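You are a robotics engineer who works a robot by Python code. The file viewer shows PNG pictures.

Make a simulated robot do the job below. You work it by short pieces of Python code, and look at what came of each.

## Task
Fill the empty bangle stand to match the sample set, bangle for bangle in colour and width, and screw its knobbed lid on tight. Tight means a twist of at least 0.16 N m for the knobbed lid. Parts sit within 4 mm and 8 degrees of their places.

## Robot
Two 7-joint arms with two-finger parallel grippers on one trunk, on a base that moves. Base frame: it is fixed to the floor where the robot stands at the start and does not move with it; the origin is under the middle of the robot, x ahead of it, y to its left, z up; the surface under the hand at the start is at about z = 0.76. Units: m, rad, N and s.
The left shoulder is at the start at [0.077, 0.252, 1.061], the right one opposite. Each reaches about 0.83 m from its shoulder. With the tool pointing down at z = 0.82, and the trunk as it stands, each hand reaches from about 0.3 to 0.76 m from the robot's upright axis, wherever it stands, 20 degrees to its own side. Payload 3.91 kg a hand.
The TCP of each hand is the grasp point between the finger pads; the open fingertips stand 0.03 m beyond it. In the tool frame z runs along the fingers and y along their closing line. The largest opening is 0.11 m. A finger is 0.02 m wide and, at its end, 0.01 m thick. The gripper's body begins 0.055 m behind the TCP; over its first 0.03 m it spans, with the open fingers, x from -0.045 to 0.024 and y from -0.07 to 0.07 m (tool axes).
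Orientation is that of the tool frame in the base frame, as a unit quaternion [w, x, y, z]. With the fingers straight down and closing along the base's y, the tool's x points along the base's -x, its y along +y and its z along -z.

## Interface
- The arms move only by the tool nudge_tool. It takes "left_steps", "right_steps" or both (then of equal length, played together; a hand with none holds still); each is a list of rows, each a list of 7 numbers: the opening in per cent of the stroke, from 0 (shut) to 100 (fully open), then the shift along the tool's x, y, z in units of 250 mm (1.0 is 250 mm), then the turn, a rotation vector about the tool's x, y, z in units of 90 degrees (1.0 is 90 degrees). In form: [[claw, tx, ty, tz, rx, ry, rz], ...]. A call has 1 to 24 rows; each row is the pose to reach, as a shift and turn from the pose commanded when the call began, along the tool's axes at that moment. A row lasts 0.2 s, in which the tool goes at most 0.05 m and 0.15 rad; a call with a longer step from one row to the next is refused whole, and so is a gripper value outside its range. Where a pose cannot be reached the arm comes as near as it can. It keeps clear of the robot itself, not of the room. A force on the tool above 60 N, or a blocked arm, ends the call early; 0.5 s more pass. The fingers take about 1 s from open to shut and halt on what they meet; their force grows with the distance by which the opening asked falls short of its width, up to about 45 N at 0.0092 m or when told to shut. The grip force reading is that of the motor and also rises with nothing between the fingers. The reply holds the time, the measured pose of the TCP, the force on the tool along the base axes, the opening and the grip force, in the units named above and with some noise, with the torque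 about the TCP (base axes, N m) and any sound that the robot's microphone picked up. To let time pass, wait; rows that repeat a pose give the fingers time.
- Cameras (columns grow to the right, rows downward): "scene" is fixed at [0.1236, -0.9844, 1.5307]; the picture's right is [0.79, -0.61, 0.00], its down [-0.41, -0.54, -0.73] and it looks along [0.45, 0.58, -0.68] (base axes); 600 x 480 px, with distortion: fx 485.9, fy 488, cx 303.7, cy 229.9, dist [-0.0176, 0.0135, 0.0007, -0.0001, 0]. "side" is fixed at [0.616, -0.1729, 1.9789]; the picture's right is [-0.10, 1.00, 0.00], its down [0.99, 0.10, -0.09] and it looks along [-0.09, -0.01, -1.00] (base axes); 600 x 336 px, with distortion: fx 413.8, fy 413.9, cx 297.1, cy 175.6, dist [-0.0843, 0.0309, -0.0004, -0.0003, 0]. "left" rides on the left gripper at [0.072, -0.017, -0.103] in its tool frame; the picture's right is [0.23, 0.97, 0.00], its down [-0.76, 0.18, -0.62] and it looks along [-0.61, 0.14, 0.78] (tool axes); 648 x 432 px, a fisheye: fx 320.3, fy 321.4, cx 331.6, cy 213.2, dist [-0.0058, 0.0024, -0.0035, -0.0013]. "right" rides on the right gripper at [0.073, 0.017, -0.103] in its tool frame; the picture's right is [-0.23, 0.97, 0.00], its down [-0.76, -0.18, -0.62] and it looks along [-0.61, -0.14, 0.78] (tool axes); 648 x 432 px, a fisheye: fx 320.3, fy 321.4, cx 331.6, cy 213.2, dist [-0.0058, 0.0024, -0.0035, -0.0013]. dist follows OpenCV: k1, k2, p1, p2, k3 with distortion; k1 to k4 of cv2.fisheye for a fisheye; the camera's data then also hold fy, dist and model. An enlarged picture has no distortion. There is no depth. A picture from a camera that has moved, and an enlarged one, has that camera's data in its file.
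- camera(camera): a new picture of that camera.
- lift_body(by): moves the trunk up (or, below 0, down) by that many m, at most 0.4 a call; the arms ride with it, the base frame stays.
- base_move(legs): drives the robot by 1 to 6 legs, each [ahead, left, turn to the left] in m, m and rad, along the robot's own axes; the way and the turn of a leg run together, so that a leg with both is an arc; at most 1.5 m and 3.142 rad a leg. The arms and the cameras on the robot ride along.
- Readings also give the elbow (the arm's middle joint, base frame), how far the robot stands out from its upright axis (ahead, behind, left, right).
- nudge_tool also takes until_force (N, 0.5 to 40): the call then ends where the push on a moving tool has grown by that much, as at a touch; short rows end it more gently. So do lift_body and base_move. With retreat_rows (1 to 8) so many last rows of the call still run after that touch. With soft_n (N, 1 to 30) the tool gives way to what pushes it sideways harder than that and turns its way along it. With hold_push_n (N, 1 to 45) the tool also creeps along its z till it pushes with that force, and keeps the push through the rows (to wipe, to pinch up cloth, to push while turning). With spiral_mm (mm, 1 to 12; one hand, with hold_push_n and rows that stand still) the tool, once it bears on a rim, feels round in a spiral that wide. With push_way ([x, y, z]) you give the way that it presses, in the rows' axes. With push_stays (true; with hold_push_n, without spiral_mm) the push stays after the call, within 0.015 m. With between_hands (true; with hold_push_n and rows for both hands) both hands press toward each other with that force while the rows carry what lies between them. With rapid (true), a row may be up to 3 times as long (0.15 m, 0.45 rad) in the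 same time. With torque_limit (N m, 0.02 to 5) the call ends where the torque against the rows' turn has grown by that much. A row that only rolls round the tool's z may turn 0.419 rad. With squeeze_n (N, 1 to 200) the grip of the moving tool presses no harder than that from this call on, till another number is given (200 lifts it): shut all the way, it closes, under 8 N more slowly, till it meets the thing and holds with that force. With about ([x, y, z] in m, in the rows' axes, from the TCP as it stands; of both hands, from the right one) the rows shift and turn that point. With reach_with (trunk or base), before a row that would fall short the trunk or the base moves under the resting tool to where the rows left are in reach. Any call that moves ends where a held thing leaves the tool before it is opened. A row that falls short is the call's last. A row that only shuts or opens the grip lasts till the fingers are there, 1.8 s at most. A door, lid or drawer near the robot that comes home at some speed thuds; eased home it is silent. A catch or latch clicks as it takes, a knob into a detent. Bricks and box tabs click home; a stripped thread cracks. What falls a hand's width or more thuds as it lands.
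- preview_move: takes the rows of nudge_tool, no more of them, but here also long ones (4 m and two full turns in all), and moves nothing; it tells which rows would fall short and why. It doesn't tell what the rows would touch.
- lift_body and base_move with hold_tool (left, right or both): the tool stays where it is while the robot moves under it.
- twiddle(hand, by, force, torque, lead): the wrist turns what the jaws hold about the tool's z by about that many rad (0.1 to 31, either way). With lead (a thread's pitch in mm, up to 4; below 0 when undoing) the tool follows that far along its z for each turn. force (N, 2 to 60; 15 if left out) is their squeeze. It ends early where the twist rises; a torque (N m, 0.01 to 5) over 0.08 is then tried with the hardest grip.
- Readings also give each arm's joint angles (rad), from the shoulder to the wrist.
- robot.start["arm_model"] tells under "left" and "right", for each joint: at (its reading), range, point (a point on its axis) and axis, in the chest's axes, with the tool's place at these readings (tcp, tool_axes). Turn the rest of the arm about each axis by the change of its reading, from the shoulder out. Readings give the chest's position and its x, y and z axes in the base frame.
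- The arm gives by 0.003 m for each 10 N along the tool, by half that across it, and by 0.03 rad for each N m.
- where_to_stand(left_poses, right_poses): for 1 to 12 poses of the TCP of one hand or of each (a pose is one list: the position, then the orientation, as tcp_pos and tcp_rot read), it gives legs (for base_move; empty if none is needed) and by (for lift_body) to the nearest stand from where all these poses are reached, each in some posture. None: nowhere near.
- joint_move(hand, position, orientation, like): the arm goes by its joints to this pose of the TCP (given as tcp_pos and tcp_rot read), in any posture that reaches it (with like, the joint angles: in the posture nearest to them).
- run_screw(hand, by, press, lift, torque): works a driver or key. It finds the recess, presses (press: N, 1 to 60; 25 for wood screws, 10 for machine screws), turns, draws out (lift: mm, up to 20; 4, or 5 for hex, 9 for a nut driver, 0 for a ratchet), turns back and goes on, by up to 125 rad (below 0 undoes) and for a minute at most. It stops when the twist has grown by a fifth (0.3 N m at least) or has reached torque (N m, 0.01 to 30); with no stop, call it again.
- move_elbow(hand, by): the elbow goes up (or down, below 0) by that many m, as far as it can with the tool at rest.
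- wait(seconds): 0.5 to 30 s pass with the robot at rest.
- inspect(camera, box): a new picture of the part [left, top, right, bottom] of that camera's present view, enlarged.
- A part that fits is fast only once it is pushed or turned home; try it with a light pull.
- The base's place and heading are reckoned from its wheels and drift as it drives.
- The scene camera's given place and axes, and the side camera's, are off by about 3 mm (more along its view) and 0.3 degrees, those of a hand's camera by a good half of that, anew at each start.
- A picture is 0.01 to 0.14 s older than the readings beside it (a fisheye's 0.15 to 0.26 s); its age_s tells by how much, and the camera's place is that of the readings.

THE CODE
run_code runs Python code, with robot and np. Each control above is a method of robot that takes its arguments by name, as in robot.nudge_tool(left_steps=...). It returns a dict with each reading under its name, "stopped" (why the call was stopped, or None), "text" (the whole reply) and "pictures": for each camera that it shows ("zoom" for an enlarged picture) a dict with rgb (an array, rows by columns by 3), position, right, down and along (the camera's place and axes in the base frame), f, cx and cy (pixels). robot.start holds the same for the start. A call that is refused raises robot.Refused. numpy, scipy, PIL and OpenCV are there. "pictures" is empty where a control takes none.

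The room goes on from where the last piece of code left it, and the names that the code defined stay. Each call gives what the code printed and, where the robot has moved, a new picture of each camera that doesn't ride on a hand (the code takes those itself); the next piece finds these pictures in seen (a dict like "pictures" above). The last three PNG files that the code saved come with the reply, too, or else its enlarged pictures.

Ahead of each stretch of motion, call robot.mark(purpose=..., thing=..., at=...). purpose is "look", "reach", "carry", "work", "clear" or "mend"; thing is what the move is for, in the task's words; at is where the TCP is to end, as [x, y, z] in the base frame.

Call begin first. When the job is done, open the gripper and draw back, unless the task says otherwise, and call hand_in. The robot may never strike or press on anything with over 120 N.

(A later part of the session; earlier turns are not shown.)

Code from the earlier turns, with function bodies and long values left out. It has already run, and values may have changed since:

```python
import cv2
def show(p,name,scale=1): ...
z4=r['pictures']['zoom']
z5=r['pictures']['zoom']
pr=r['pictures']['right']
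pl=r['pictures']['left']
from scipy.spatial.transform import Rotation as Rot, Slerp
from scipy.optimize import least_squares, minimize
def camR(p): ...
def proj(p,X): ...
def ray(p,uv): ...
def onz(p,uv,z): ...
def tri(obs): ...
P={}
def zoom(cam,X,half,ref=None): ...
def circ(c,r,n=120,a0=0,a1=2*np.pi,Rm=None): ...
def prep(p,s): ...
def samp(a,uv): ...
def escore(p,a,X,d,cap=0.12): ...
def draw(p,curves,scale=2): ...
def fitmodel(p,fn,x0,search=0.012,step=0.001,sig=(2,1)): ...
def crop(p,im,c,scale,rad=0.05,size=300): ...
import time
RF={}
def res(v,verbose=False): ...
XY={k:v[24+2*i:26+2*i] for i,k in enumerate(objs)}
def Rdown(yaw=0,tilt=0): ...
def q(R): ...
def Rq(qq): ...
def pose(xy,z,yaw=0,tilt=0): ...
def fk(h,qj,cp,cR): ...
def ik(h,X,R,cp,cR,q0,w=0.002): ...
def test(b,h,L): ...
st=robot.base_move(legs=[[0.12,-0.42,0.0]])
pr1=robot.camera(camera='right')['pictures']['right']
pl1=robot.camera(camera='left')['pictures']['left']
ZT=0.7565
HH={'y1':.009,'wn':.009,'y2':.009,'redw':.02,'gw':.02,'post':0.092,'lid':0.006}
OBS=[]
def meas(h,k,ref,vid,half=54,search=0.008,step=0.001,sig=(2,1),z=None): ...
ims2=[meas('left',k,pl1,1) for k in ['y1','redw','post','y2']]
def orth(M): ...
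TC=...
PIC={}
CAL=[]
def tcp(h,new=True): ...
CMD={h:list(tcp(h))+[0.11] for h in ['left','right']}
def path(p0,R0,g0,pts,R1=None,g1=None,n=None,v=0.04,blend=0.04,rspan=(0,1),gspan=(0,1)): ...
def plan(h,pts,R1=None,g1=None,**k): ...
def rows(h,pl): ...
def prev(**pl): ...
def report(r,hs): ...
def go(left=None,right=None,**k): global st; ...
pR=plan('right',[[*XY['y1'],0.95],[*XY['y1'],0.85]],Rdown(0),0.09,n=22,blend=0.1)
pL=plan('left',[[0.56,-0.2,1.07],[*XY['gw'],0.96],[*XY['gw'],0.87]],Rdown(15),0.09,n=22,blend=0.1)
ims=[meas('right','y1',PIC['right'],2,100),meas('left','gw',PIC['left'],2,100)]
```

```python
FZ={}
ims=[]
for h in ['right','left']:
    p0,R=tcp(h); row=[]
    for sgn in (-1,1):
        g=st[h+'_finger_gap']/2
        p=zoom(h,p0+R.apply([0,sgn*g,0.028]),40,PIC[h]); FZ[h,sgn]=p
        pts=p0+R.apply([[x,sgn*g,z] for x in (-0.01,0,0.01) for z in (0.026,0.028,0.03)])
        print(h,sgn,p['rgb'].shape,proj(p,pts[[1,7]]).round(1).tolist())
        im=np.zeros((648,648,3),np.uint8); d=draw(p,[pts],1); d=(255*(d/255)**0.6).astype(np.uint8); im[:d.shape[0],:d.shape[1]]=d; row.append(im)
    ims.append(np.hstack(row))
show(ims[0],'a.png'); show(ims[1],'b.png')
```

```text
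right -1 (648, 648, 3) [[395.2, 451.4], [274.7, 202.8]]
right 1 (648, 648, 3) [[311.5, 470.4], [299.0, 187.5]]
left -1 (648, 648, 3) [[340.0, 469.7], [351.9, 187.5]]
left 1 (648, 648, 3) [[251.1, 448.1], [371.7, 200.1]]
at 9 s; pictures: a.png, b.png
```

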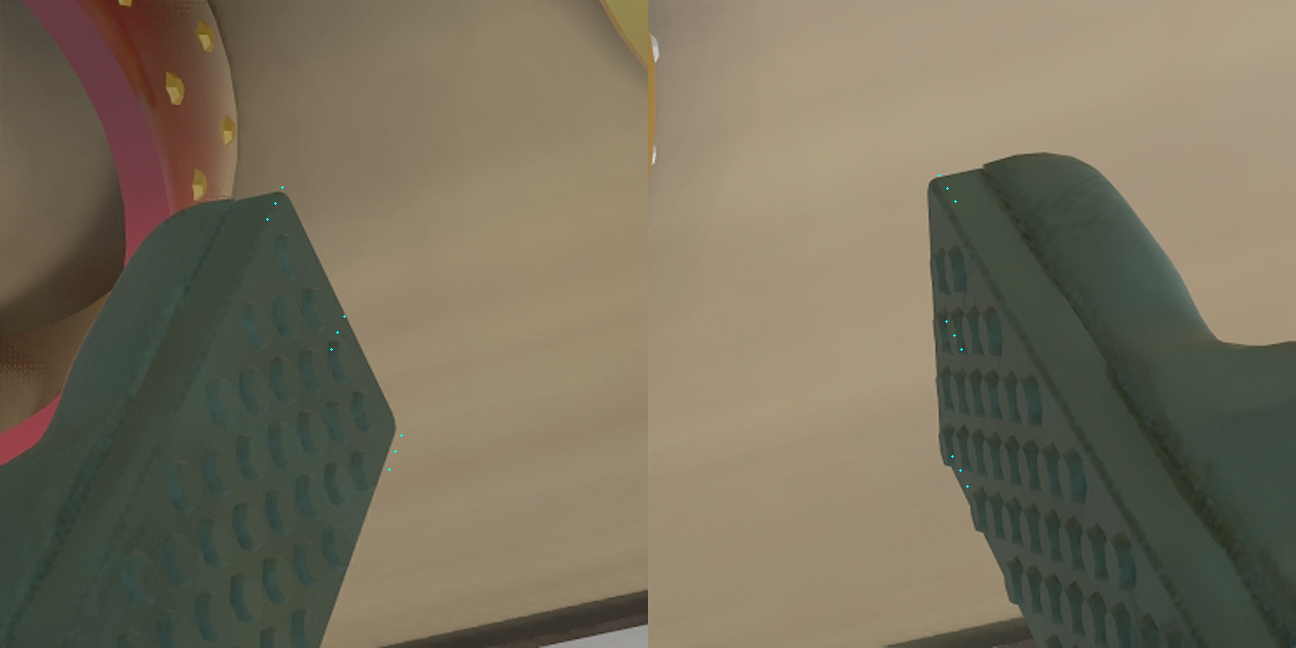

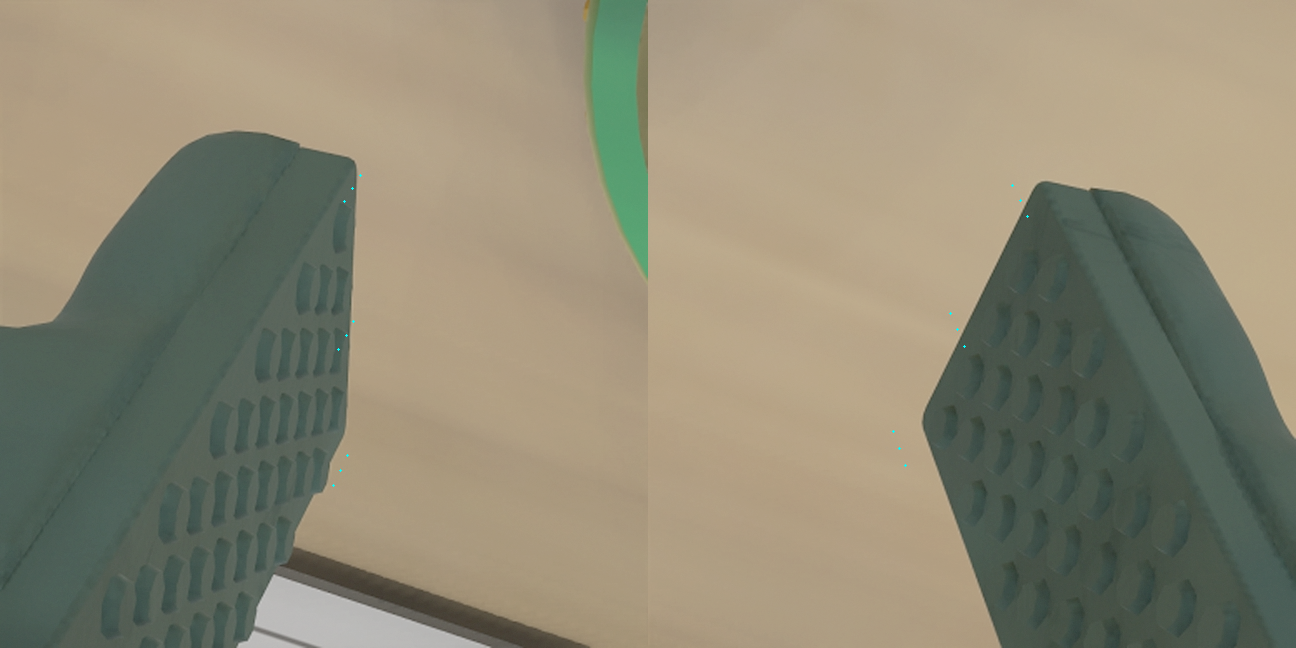

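```python
cor={('right',-1):[(285,190),(397,426)],('right',1):[(928-648,178),(939-648,441)],('left',-1):[(357,159),(346,432)],('left',1):[(1039-648,179),(921-648,421)]}
TIP={}
for h in ['right','left']:
    p0,R=tcp(h,False); g=st[h+'_finger_gap']/2
    def f(v):
        return np.concatenate([(proj(FZ[h,s],p0+R.apply([[v[0]+v[3],v[1]+s*g,v[2]],[v[0]-v[3],v[1]+s*g,v[2]]]))-np.array(cor[h,s])).ravel() for s in (-1,1)])
    o=least_squares(f,[0,0,0.03,0.01],x_scale=0.001); print(h,o.x,o.fun); TIP[h]=o.x[:3]
def X3(ob): return ob['o']+(ob['X']-ob['o'])/ob['s']
for ob in OBS: print(ob['vid'],ob['h'],ob['k'],X3(ob))
for h,ob in (('right',OBS[-2]),('left',OBS[-1])):
    p0,R=tcp(h,False); print(h,'ring top rel tips',X3(ob)-(p0+R.apply(TIP[h])))
# ring height from the close view
for h,ob in (('right',OBS[-2]),('left',OBS[-1])):
    X=X3(ob); p=zoom(h,X,100,PIC[h]); a=prep(p,1); az=np.arctan2(*(X-p['position'])[[1,0]])
    hs=np.arange(0.005,0.026,0.0001); sc=[escore(p,a,circ(X-[0,0,hh],0.031,40,az-0.8,az+0.8),1) for hh in hs]; print(h,hs[np.argmax(sc)])
```

```text
right [-0.0002 -0.0005  0.0312  0.0095] [-0.4776 -1.204  -0.4726 -3.5587 -0.5809  1.2842  1.5781  3.2805]
left [0.0025 0.0003 0.0276 0.0095] [-0.0191  1.4659 -0.8843  2.8233  0.276  -1.549   0.6445 -2.9252]
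1 right y1 [ 0.6247 -0.5696  0.7623]
1 right redw [ 0.6221 -0.6776  0.7754]
1 right wn [ 0.4995 -0.6792  0.7631]
1 right post [ 0.5052 -0.5612  0.847 ]
1 left y1 [ 0.6221 -0.5681  0.7657]
1 left redw [ 0.6207 -0.6757  0.7768]
1 left post [ 0.5035 -0.5582  0.8509]
1 left y2 [ 0.4712 -0.121   0.7671]
2 right y1 [ 0.6247 -0.5698  0.7637]
2 left gw [0.5922 0.1084 0.7781]
right ring top rel tips [ 0.0006 -0.0016 -0.0551]
left ring top rel tips [ 0.0052 -0.0036 -0.0637]
right 0.00890000000000001
left 0.025200000000000052
at 9 s; pictures: 090_zoom.png, 091_zoom.png
```

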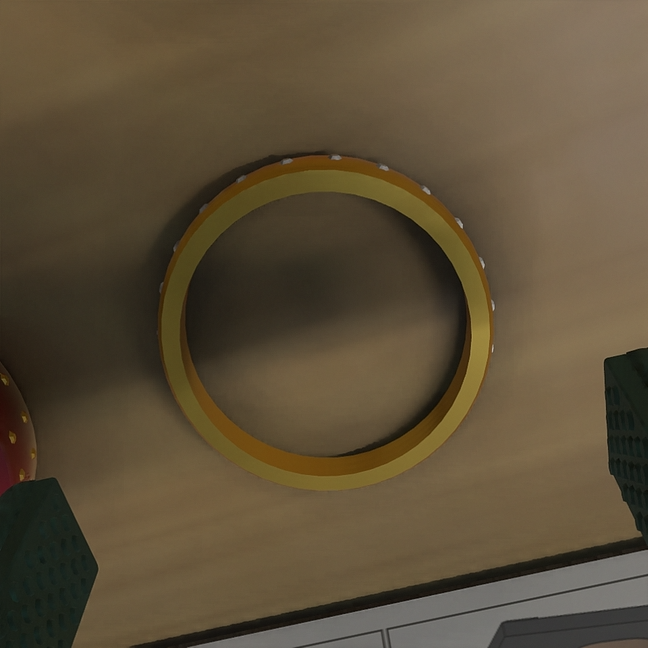

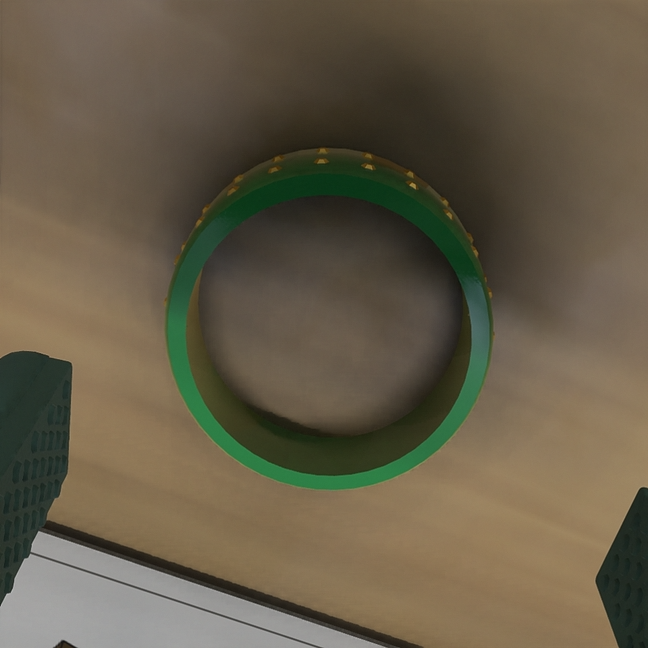

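```python
ZG=0.7858
def tipw(h,new=False):
    p0,R=tcp(h,new); return p0+R.apply(TIP[h])
def hold(h,g=None,n=1): return [(CMD[h][0].copy(),CMD[h][1],CMD[h][2] if g is None else g)]*n
def fitring(h,X0,half=130,tilt=True,search=0.004,rr=(0.031,0.035),sig=(3,1.5)):
    p=zoom(h,X0,half,PIC[h]); o=np.array(p['position'])
    def cen(x):
        X=np.array([x[0],x[1],X0[2]]); return X+(X-o)/np.linalg.norm(X-o)*x[2]*3
    def rot(x): return Rot.from_rotvec([x[3]*20,x[4]*20,0]).as_matrix() if tilt else None
    fn=lambda x:[circ(cen(x),r_,90,Rm=rot(x)) for r_ in rr]
    x,s=fitmodel(p,fn,[X0[0],X0[1],0]+([0,0] if tilt else []),search=search,step=0.0007,sig=sig)
    return cen(x),(x[3:]*20 if tilt else None),s,draw(p,fn(x),1)
h='right'; d=X3(OBS[-2])-tipw(h); tgt=CMD[h][0]+[d[0],d[1],ZG+0.0017-tcp(h,False)[0][2]]
pl_=plan(h,[tgt],v=0.02); prev(right=pl_)
go(right=pl_)
X,_,s,im=fitring(h,X3(OBS[-2]),tilt=False); print(X,s,'rel tips',X-tipw(h)); show(im,'a.png')
d=X-tipw(h)
if abs(d[0])<0.004 and abs(d[1])<0.004 and 0.006<d[2]<0.0095 and not st['stopped']:
    go(right=hold(h,0.0),squeeze_n=15)
    X,tl,s,im=fitring(h,X); print(X,tl,s,'rel tips',X-tipw(h)); show(im,'b.png')
```

```text
every row is in reach
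t 10.8 stopped: None {"right joints allow a turn about the tool's z of": [1.745, -4.189]}
  right tcp [ 0.6249 -0.5682  0.7975] err [ 1.5664  2.6834 10.0312] rot err [ 0.0223 -0.0053  0.0072] gap 0.0899 0.1 F [-2.8, -2.0, 18.1] [0.82, 0.17, 0.14] 
   q [-1.089, 2.55, 1.456, 1.754, 1.478, -1.403, 1.157] elbow [0.4775, -0.8398, 1.0345] chest [0.1713, -0.4239, 1.0714]
[ 0.6226 -0.5621  0.7571] 0.10773863542564013 rel tips [-0.0027  0.0058 -0.0092]
at 11 s; pictures: scene, side, a.png
```

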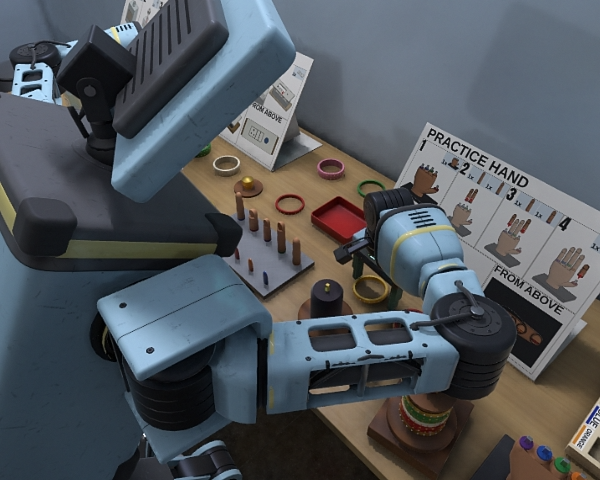

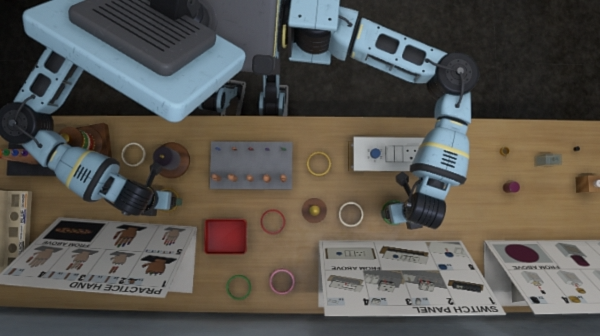

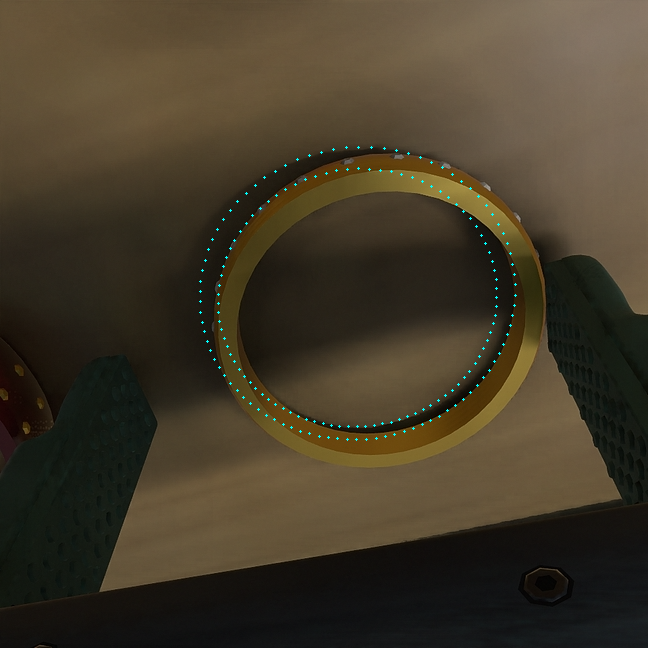

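```python
print(st['text'])
tcp('right'); show(PIC['right'],'a.png',1.5)
X,tl,s,im=fitring('right',np.array([0.625,-0.559,0.764]),search=0.008); print(X,tl,s,X-tipw('right'))
p=zoom('scene',P['y1'][0],50); x,zz=RF['y1','scene']; show(draw(p,[circ([x[0],x[1],zz],0.035)],2),'b.png')
p=zoom('side',P['y1'][0],50); x,zz=RF['y1','side']; im2=draw(p,[circ([x[0],x[1],zz],0.035)],2)
show(np.hstack([im,cv2.resize(im2,(int(im2.shape[1]*648/im2.shape[0]),648))]),'c.png')
meas('right','redw',PIC['right'],3,100);
```

```text
t: 10.8
left_tcp_pos: [0.588, 0.1122, 0.87]
left_tcp_rot: [0.001, -0.132, 0.991, 0.0]
left_ft_force: [-0.3, -0.4, 0.3]
left_wrist_torque: [0.02, 0.04, -0.02]
left_finger_gap: 0.0909
left_finger_force: 0.1
left_joint angles: [2.231, 1.393, -1.689, 1.606, -1.555, 1.545, -2.66]
left_elbow: [0.2822, 0.148, 1.0662]
right_tcp_pos: [0.6246, -0.5682, 0.7985]
right_tcp_rot: [0.003, -0.004, 1.0, 0.011]
right_ft_force: [-2.8, -2.0, 18.1]
right_wrist_torque: [0.82, 0.17, 0.14]
right_finger_gap: 0.0899
right_finger_force: 0.1
right_joint angles: [-1.089, 2.55, 1.456, 1.754, 1.478, -1.403, 1.157]
right_elbow: [0.4775, -0.8398, 1.0345]
right joints allow a turn about the tool's z of: [1.745, -4.189]
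trunk travel left (down, up): [-0.323, 0.191]
robot x, y, heading: [0.1164, -0.4241, -0.007]
stands out: [0.561, 0.312, 0.632, 0.48]
chest position: [0.1713, -0.4239, 1.0714]
chest axes: [[0.8459, -0.0065, -0.5332], [0.0076, 1.0, 0.0], [0.5332, -0.0041, 0.846]]
[ 0.6255 -0.5578  0.7658] [-0.0483 -0.0041] 0.17854301112083443 [ 0.0002  0.0101 -0.0005]
right redw [ 0.6217 -0.6719] d [-0.0002  0.0048] scale 1.0231 0.096
at 11 s; pictures: a.png, b.png, c.png
```

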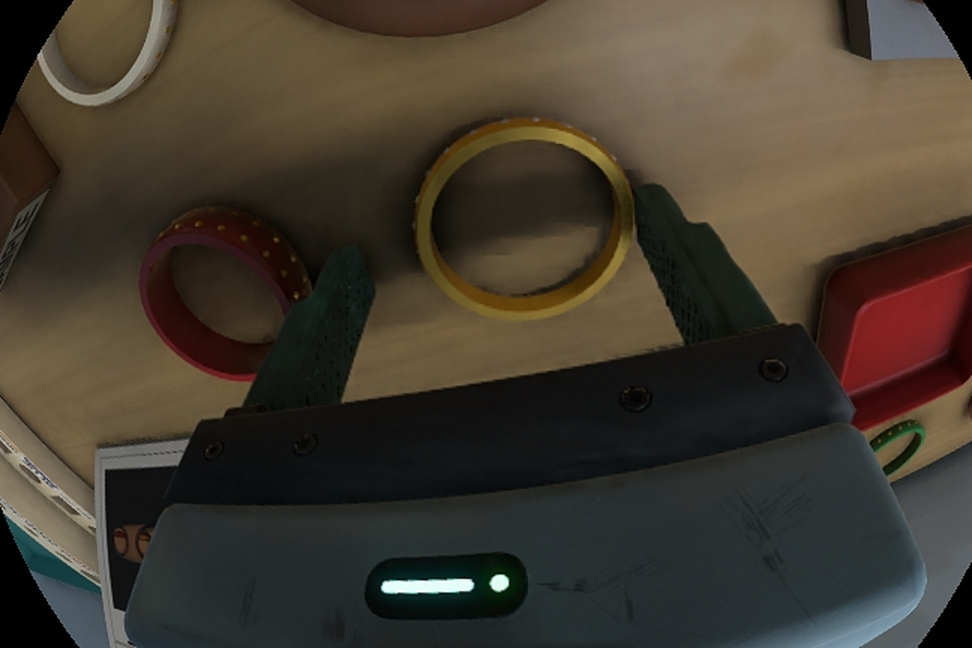

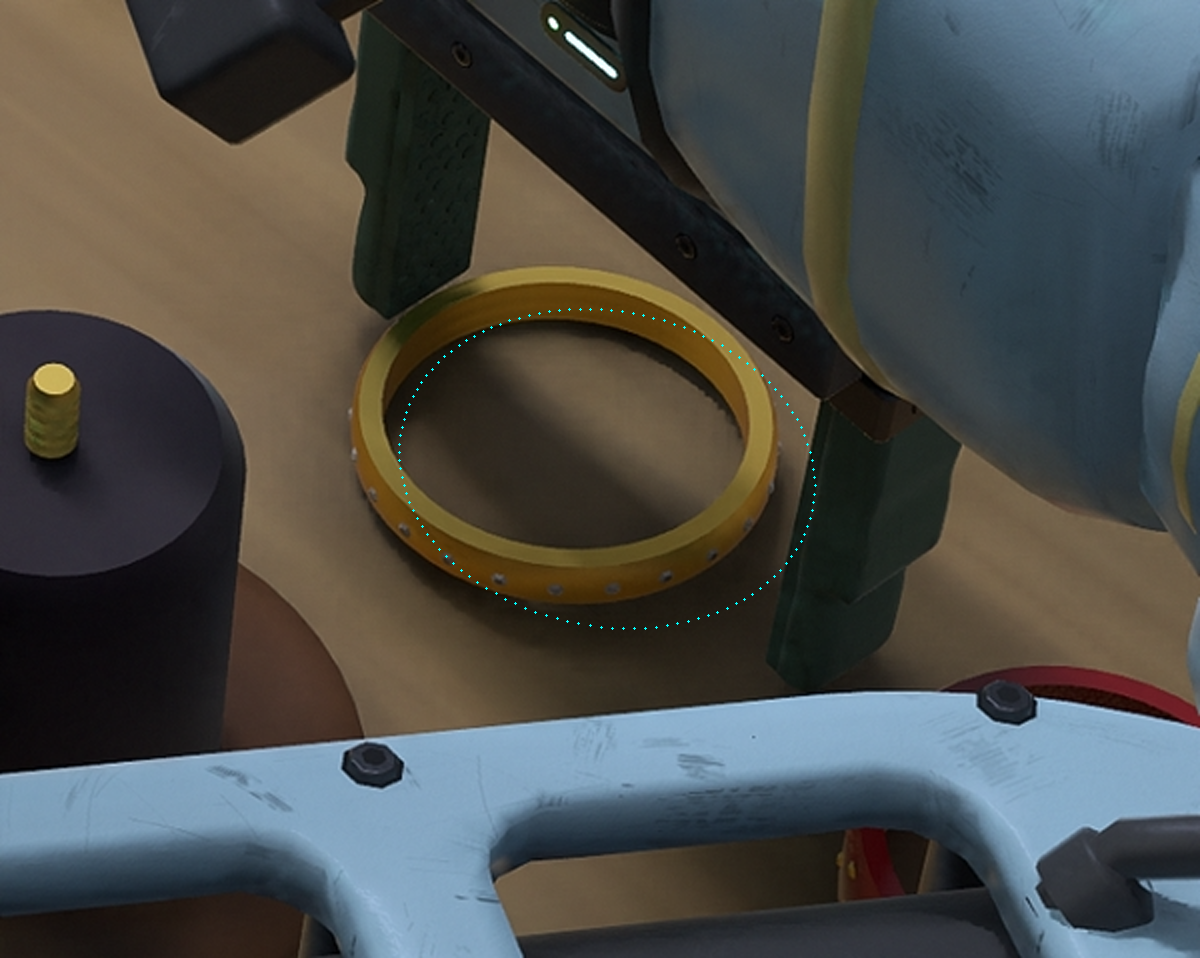

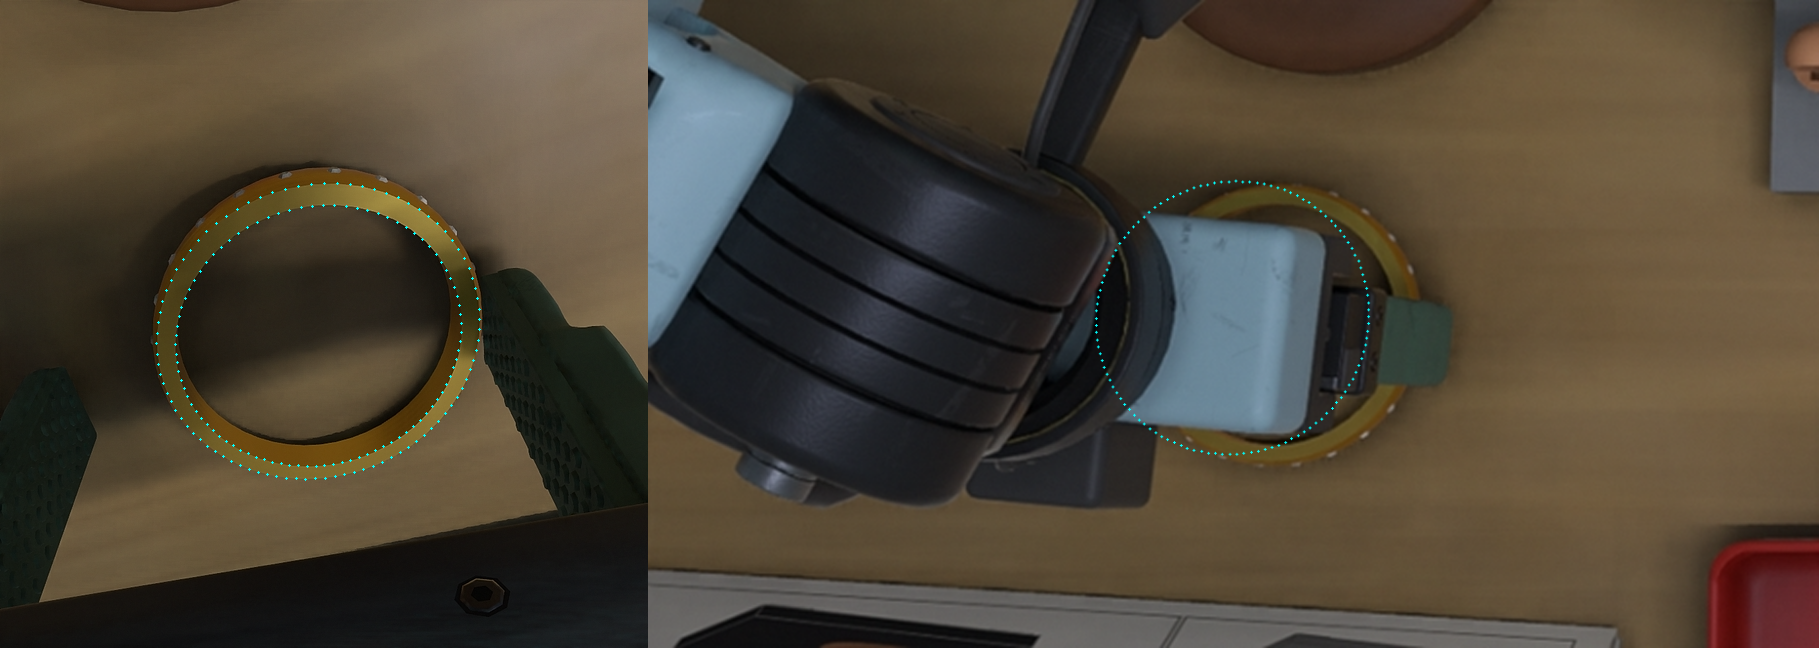

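```python
h='right'; c=CMD[h][0].copy()
robot.mark(purpose='mend',thing='narrow yellow bangle',at=[0.625,-0.558,0.7875])
go(right=plan(h,[c+[0,0,0.017],c+[0.001,0.011,0.02]],g1=0.095,n=4,blend=0.006,gspan=(0.5,1)))
X,tl,s,im=fitring('right',np.array([0.625,-0.559,0.764]),search=0.008); print(X,tl,s,X-tipw('right')); 
X2,tl,s,im2=fitring('right',np.array([0.622,-0.6775,0.775]),half=100,search=0.004); print(X2,tl,s)
show(np.hstack([im,im2]),'a.png')
```

```text
t 11.7 stopped: None {'right hand out of reach, approached as far as the arm can': 'row 4 (row 4: joint 1, 2 at its end (1 is at the shoulder); short by 0.007 m and 0.0 rad)', "right joints allow a turn about the tool's z of": [1.745, -4.189]}
  right tcp [ 0.623  -0.5642  0.8079] err [-1.2494 -4.3876  0.4249] rot err [ 0.0056 -0.0031  0.001 ] gap 0.0951 0.0 F [0.2, 1.1, 1.2] [0.02, 0.03, 0.0] 
   q [-1.159, 2.559, 1.583, 1.765, 1.431, -1.518, 1.175] elbow [0.4785, -0.838, 1.0159] chest [0.1736, -0.4235, 1.0711]
[ 0.6295 -0.5478  0.7679] [-0.1648  0.028 ] 0.031226335683126463 [ 0.0061  0.0168 -0.0088]
[ 0.6225 -0.6767  0.7775] [-0.0027 -0.0035] 0.13614705906644997
at 12 s; pictures: scene, side, a.png
```

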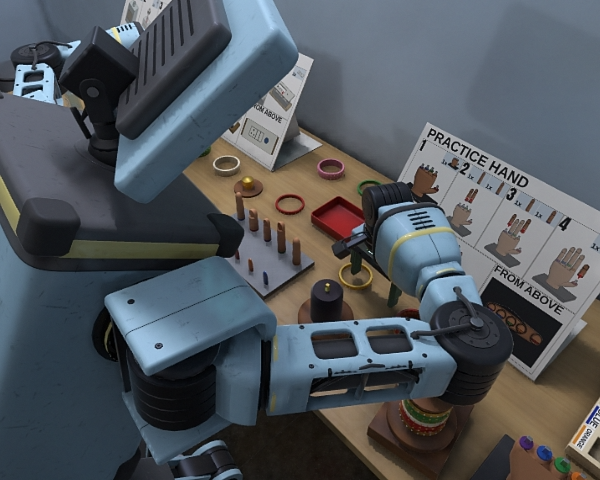

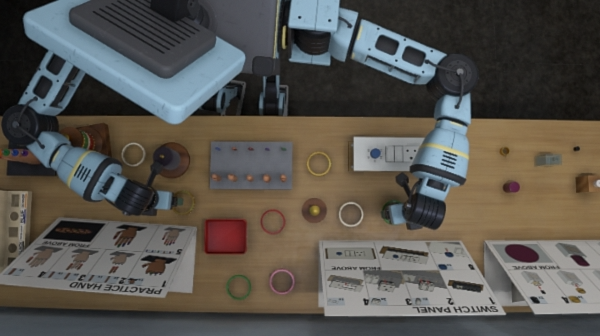

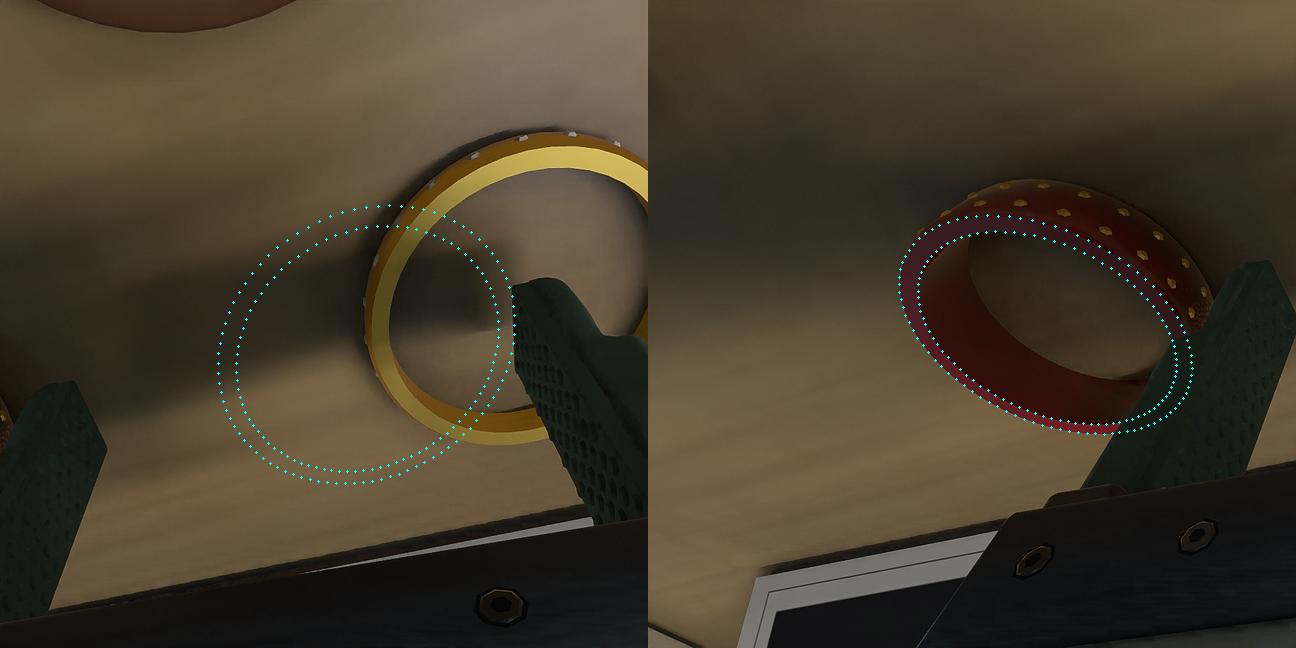

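```python
tcp('right'); show(PIC['right'],'a.png',1.5)
p=zoom('side',[0.62,-0.5,0.765],70); show(p,'b.png',1.5)
X,tl,s,im=fitring('right',np.array([0.622,-0.503,0.764]),search=0.012); print(X,tl,s); show(im,'c.png')
zs=robot.start['pictures']
print('sample knob',tri([(zs['scene'],(435,377)),(z4,(131,86.5)),(pr1,(515/1.5,195/1.5))]))
print('model hand',tri([(zs['scene'],(544,451)),(pr1,(355/1.5,274/1.5))]))
print(tri([(zs['scene'],(526,441)),(pr1,(379/1.5,263/1.5))]))
print('finger pegs',tri([(zs['scene'],(296,240)),(pl1,(590/1.5,115/1.5))]),tri([(zs['scene'],(280,223)),(pl1,(648/1.5,130/1.5))]))
```

```text
[ 0.6268 -0.5113  0.7665] [-0.0046 -0.0082] 0.17953376313279507
sample knob (array([ 0.4868, -0.8124,  0.9151]), [0.0036935089554547425, 0.001832212737560604, 0.004538339891202553])
model hand (array([ 0.532 , -0.9619,  0.8922]), [0.002851157812406953, 0.0028511578124070487])
(array([ 0.5291, -0.9396,  0.887 ]), [0.001979917278865511, 0.0019799172788655967])
finger pegs (array([ 0.5406, -0.4166,  0.8518]), [0.0008744798072106444, 0.0008744798072106872]) (array([ 0.5345, -0.3727,  0.8694]), [0.0020183992059051507, 0.0020183992059053094])
at 12 s; pictures: a.png, b.png, c.png
```

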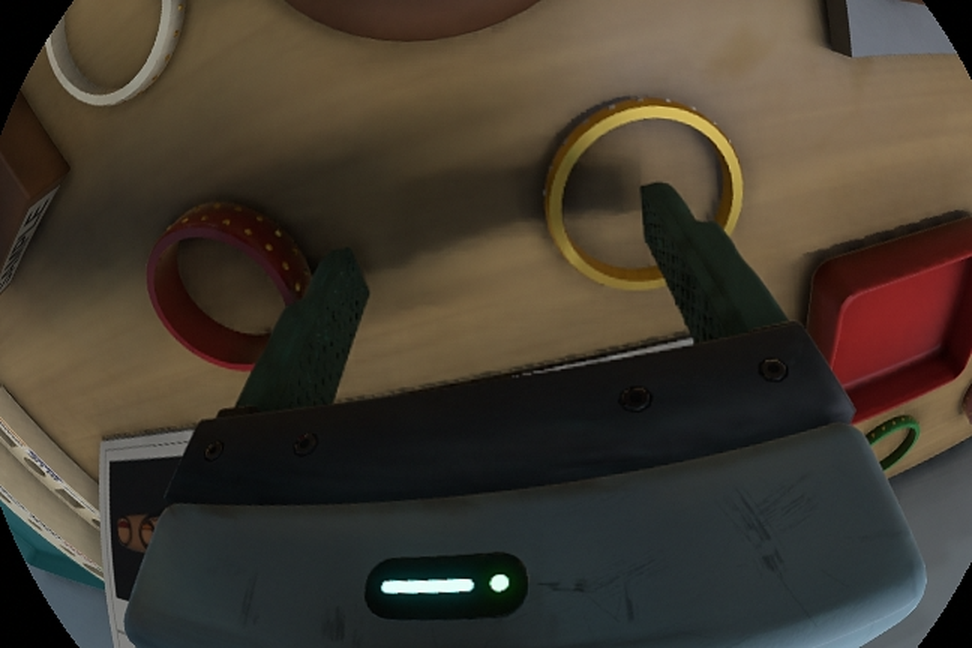

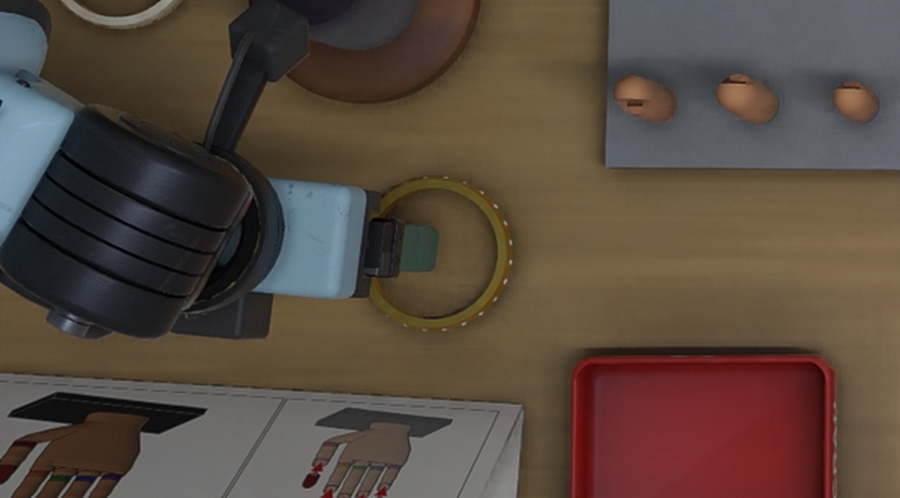

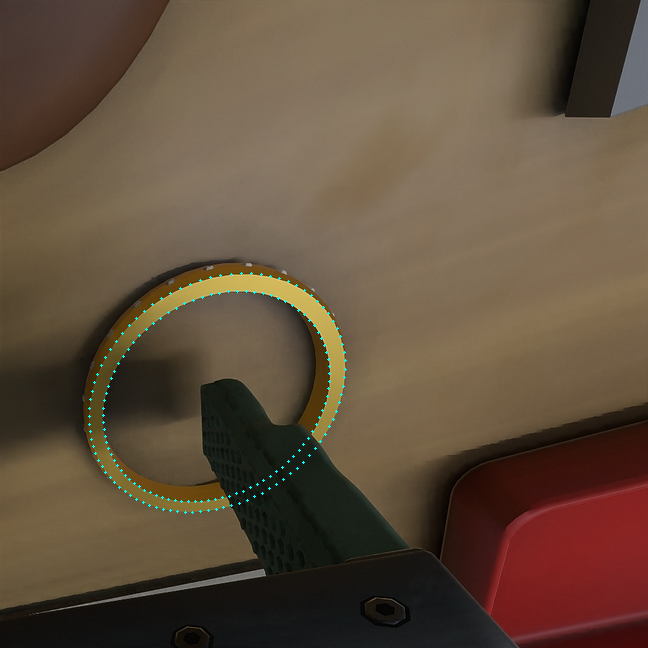

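```python
r=robot.camera(camera='right'); print(r['taken'],r['pictures']['right']['age_s'],r['pictures']['right']['position'])
time.sleep(0.6); print(tcp('right')[0],PIC['right']['age_s'])
X,tl,s,im=fitring('right',np.array([0.6268,-0.5113,0.7665]),search=0.003); print(X,tl,s); XY['y1']=X[:2].copy()
print(tcp('left')[0]); X,tl,s,im=fitring('left',np.array([0.5922,0.1084,0.778]),half=100,search=0.003); print(X,tl,s,X-tipw('left'))
print(CMD['right'][0])
pR=plan('right',[[0.623,-0.575,0.84],[*XY['redw'],0.84]],Rdown(0),0.095,n=12,blend=0.02)
pL=plan('left',[[0.5,-0.06,0.885],[*XY['y2'],0.87],[*XY['y2'],0.825]],Rdown(0),0.095,n=12,blend=0.04)
prev(left=pL,right=pR)
print('switch knob',tri([(zs['scene'],(153,158)),(z5,(853/2,84/2)),(pl,(605/1.5,120/1.5))]))
print('panel corner',onz(z5,(715/2,193/2),0.80),onz(z5,(680/2,195/2),0.765),'plate',onz(z5,(328/2,150/2),0.77),'peg',onz(z5,(272/2,240/2),0.84))
```

```text
0.21 [ 0.5502 -0.5481  0.9108]
[ 0.623  -0.5642  0.8079] 0.21
[ 0.6268 -0.5113  0.7665] [-0.0034 -0.0083] 0.17755344021852967
[0.5887 0.1119 0.8695]
[0.5918 0.1086 0.779 ] [-0.0015  0.0076] 0.184971252633721 [ 0.0055 -0.003  -0.063 ]
[ 0.6243 -0.5599  0.8075]
every row is in reach
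switch knob (array([0.4329, 0.0257, 0.8515]), [0.0021249567851469695, 0.0034590745851705365, 0.00488518132555583])
panel corner [ 0.4842 -0.0224  0.8   ] [ 0.4828 -0.0343  0.765 ] plate [ 0.4786 -0.201   0.77  ] peg [ 0.5287 -0.2199  0.84  ]
at 12 s; pictures: scene, side, 112_zoom.png, 114_zoom.png
```

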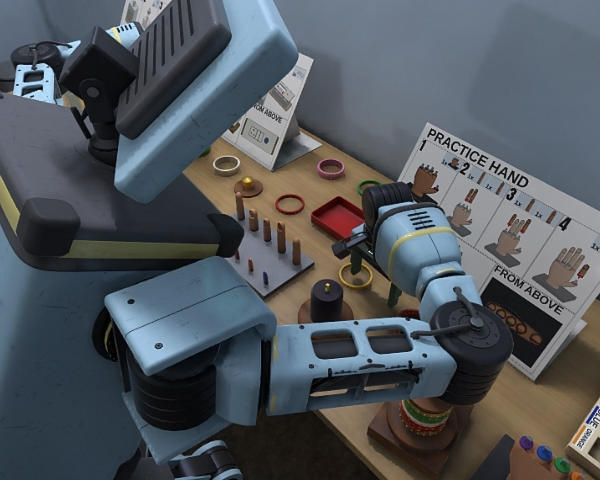

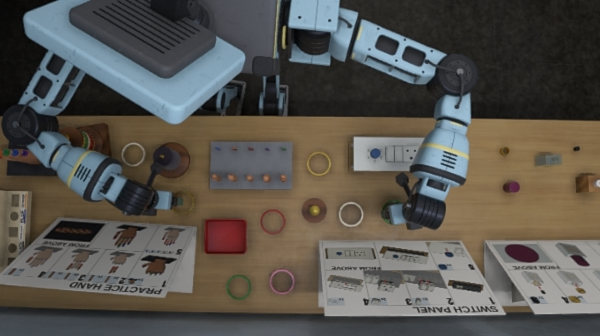

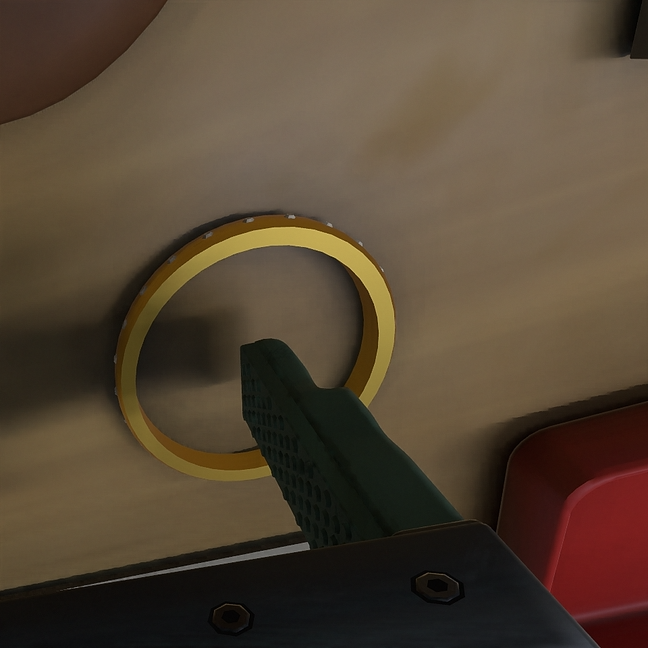

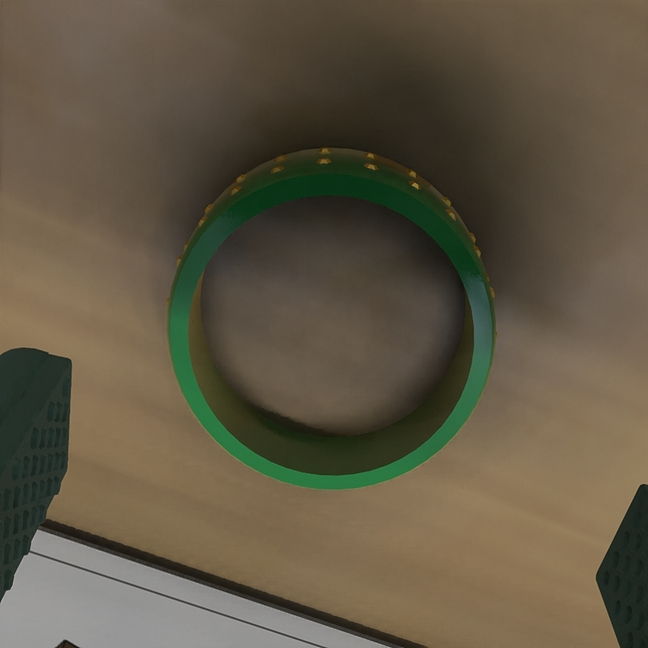

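```python
def settle(p,n=2): return p+[p[-1]]*n
pR=plan('right',[[0.623,-0.575,0.835],[*XY['redw'],0.835]],Rdown(0),0.095,n=12,blend=0.02)
pL=plan('left',[[0.55,-0.02,0.91],[*XY['y2'],0.90],[*XY['y2'],0.825]],Rdown(0),0.095,n=12,blend=0.05)
robot.mark(purpose='reach',thing='narrow yellow bangle',at=[*map(float,XY['y2']),0.789])
go(left=settle(pL),right=settle(pR))
XL,tl,s,im=fitring('left',np.r_[XY['y2'],0.768],search=0.006,half=115); print(XL,tl,s,XL-tipw('left'))
XR,tl,s,im2=fitring('right',np.r_[XY['redw'],0.776],search=0.006,half=115); print(XR,tl,s,XR-tipw('right'))
show(np.hstack([im,im2]),'a.png'); show(np.hstack([PIC['left']['rgb'],PIC['right']['rgb']]),'b.png')
```

```text
t 14.6 stopped: None {'left_mean force': [-0.1, 0.29, -0.14], 'right_mean force': [0.19, -0.19, 0.1], "left joints allow a turn about the tool's z of": [0.873, -4.887], "right joints allow a turn about the tool's z of": [2.094, -3.84]}
  left tcp [ 0.47   -0.1201  0.8249] err [ 0.0508  1.2409 -0.0739] rot err [0.0032 0.0032 0.0039] gap 0.0941 0.0 F [-0.7, 0.4, 0.0] [0.02, -0.01, -0.01] 
   q [2.079, 1.309, -1.695, 2.407, -1.714, 1.466, -2.025] elbow [0.3063, 0.1408, 1.0532] chest [0.1718, -0.4258, 1.0728]
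  right tcp [ 0.623  -0.6807  0.8348] err [ 1.0931 -4.0503 -0.2323] rot err [ 0.0056 -0.0036  0.0013] gap 0.0951 0.2 F [0.5, 0.3, 0.0] [-0.01, -0.01, 0.04] 
   q [-0.85, 2.288, 1.25, 1.836, 1.618, -1.342, 0.953] elbow [0.4261, -0.9088, 1.0899] chest [0.1718, -0.4258, 1.0728]
[ 0.4723 -0.1234  0.7685] [ 0.0019 -0.    ] 0.19467161711091535 [ 0.0049 -0.0037 -0.0289]
[ 0.6225 -0.6753  0.7768] [0.0022 0.0084] 0.1823975863452682 [-0.0008  0.0057 -0.0268]
at 15 s; pictures: scene, side, a.png, b.png
```

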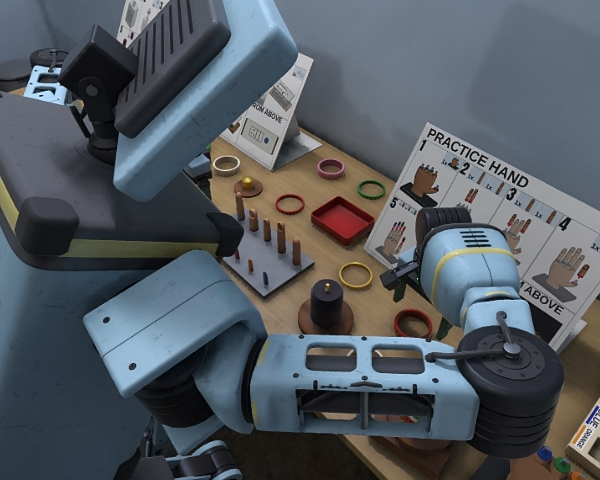

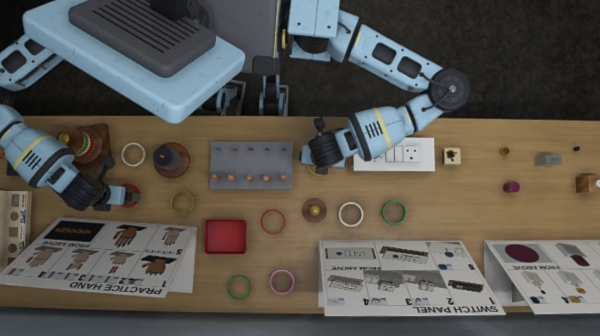

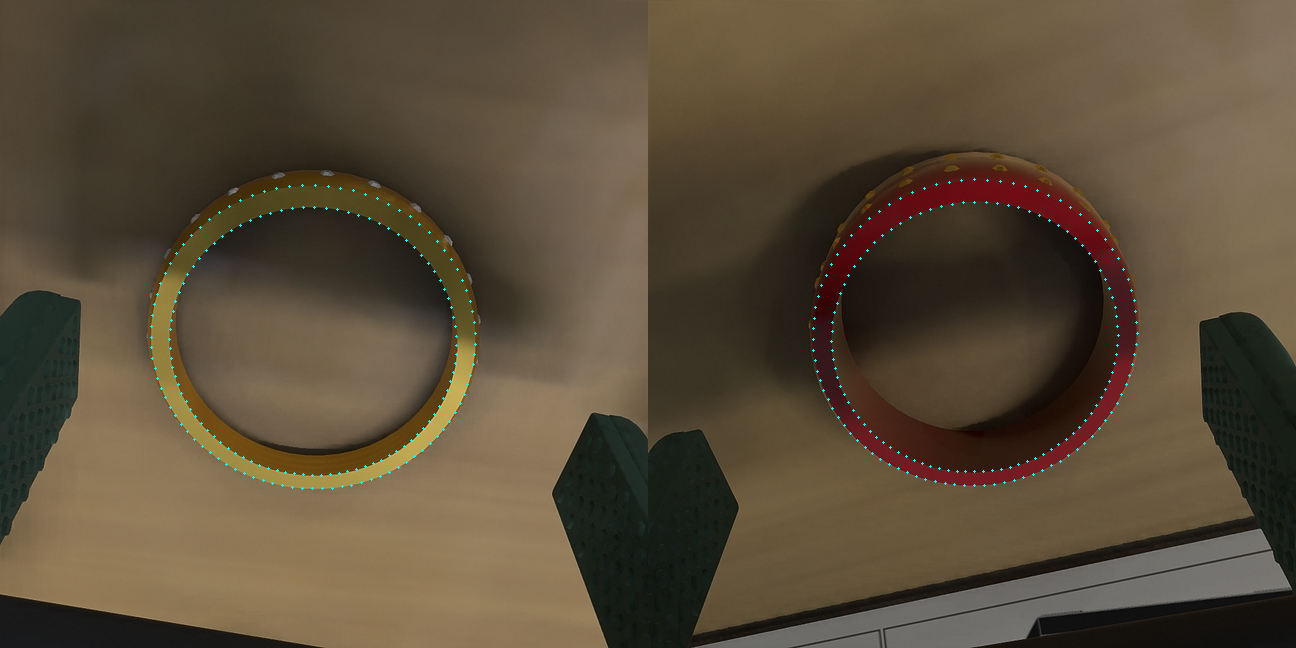

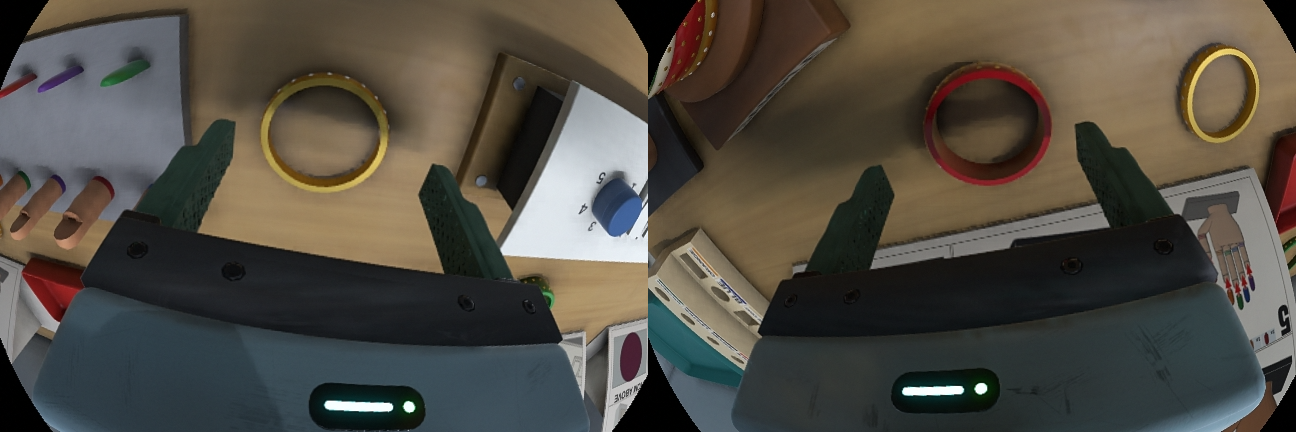

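```python
def sync(h):
    p0,R=tcp(h,False); CMD[h][0]=p0; CMD[h][1]=R
def down_plan(h,X,depth,R1=None,n=7,g1=None):
    sync(h); d=X-tipw(h); c=CMD[h][0]
    return plan(h,[c+[d[0],d[1],d[2]*0.6],c+[d[0],d[1],d[2]-depth]],R1,g1,n=n,blend=0.01)
pL=down_plan('left',XL,0.007,Rdown(0)); pR=down_plan('right',XR,0.015,Rdown(0))
go(left=pL,right=pR,until_force=6)
XL,tl,s,im=fitring('left',XL,search=0.004); dL=XL-tipw('left'); print(XL,tl,s,dL)
XR,tl,s2,im2=fitring('right',XR,search=0.004); dR=XR-tipw('right'); print(XR,tl,s2,dR)
show(np.hstack([im,im2]),'a.png')
if not st['stopped'] and min(s,s2)>0.15 and max(abs(dL[:2]).max(),abs(dR[:2]).max())<0.003 and dL[2]>0.005:
    go(left=hold('left',0.0),right=hold('right',0.0),squeeze_n=15)
    XL,tl,s,im=fitring('left',XL,search=0.003); print(XL,tl,s,XL-tipw('left'))
    XR,tl,s2,im2=fitring('right',XR,search=0.003); print(XR,tl,s2,XR-tipw('right'))
    show(np.hstack([im,im2]),'b.png')
```

```text
t 17.0 stopped: None {"left joints allow a turn about the tool's z of": [0.873, -5.061], "right joints allow a turn about the tool's z of": [1.92, -3.84]}
  left tcp [ 0.4732 -0.1236  0.7909] err [-1.6939  0.2387  1.8693] rot err [-0.0018 -0.0035 -0.0084] gap 0.0942 0.8 F [0.1, 1.1, 2.1] [0.12, 0.04, -0.03] 
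   q [2.051, 1.271, -1.787, 2.372, -1.806, 1.382, -2.012] elbow [0.3185, 0.1361, 1.0441] chest [0.1714, -0.4233, 1.0713]
  right tcp [ 0.6186 -0.676   0.795 ] err [-3.6141 -0.9661  2.0307] rot err [-0.0022  0.0004  0.0003] gap 0.0951 0.1 F [-0.5, 0.4, 0.6] [0.0, -0.02, 0.02] 
   q [-0.906, 2.318, 1.203, 1.826, 1.564, -1.272, 0.983] elbow [0.4331, -0.9028, 1.0725] chest [0.1714, -0.4233, 1.0713]
[ 0.4706 -0.1216  0.7684] [0.0026 0.0021] 0.17570063546919257 [-0.0002  0.0017  0.005 ]
[ 0.6216 -0.6758  0.7773] [ 0.0021 -0.0003] 0.17677962919449525 [0.0029 0.0007 0.0135]
t 19.4 stopped: None {'left_mean force': [-0.08, 0.0, 0.36], 'right_mean force': [-0.12, -0.14, 0.01], "left joints allow a turn about the tool's z of": [0.873, -5.061], "right joints allow a turn about the tool's z of": [1.92, -3.84]}
  left tcp [ 0.4732 -0.1238  0.791 ] err [-1.7149  0.0187  1.9116] rot err [-0.0002 -0.0024 -0.0082] gap 0.0714 12.0 F [-0.2, -0.3, 0.3] [-0.02, -0.01, -0.02] 
   q [2.051, 1.269, -1.787, 2.372, -1.806, 1.384, -2.011] elbow [0.3217, 0.1359, 1.0444] chest [0.1715, -0.4233, 1.0713]
  right tcp [ 0.6185 -0.6761  0.7948] err [-3.7093 -1.0677  1.8343] rot err [-0.002   0.0003  0.    ] gap 0.0709 13.5 F [0.3, -0.3, -0.6] [-0.02, 0.01, 0.0] 
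   q [-0.906, 2.318, 1.203, 1.826, 1.562, -1.271, 0.983] elbow [0.4318, -0.9063, 1.0766] chest [0.1715, -0.4233, 1.0713]
[ 0.4706 -0.1232  0.7688] [0.0018 0.0041] 0.17486275881261304 [-0.0002  0.0003  0.0055]
[ 0.6217 -0.6771  0.7769] [-0.0007 -0.0012] 0.18204022012029314 [ 0.003  -0.0004  0.0133]
at 19 s; pictures: scene, side, a.png, b.png
```

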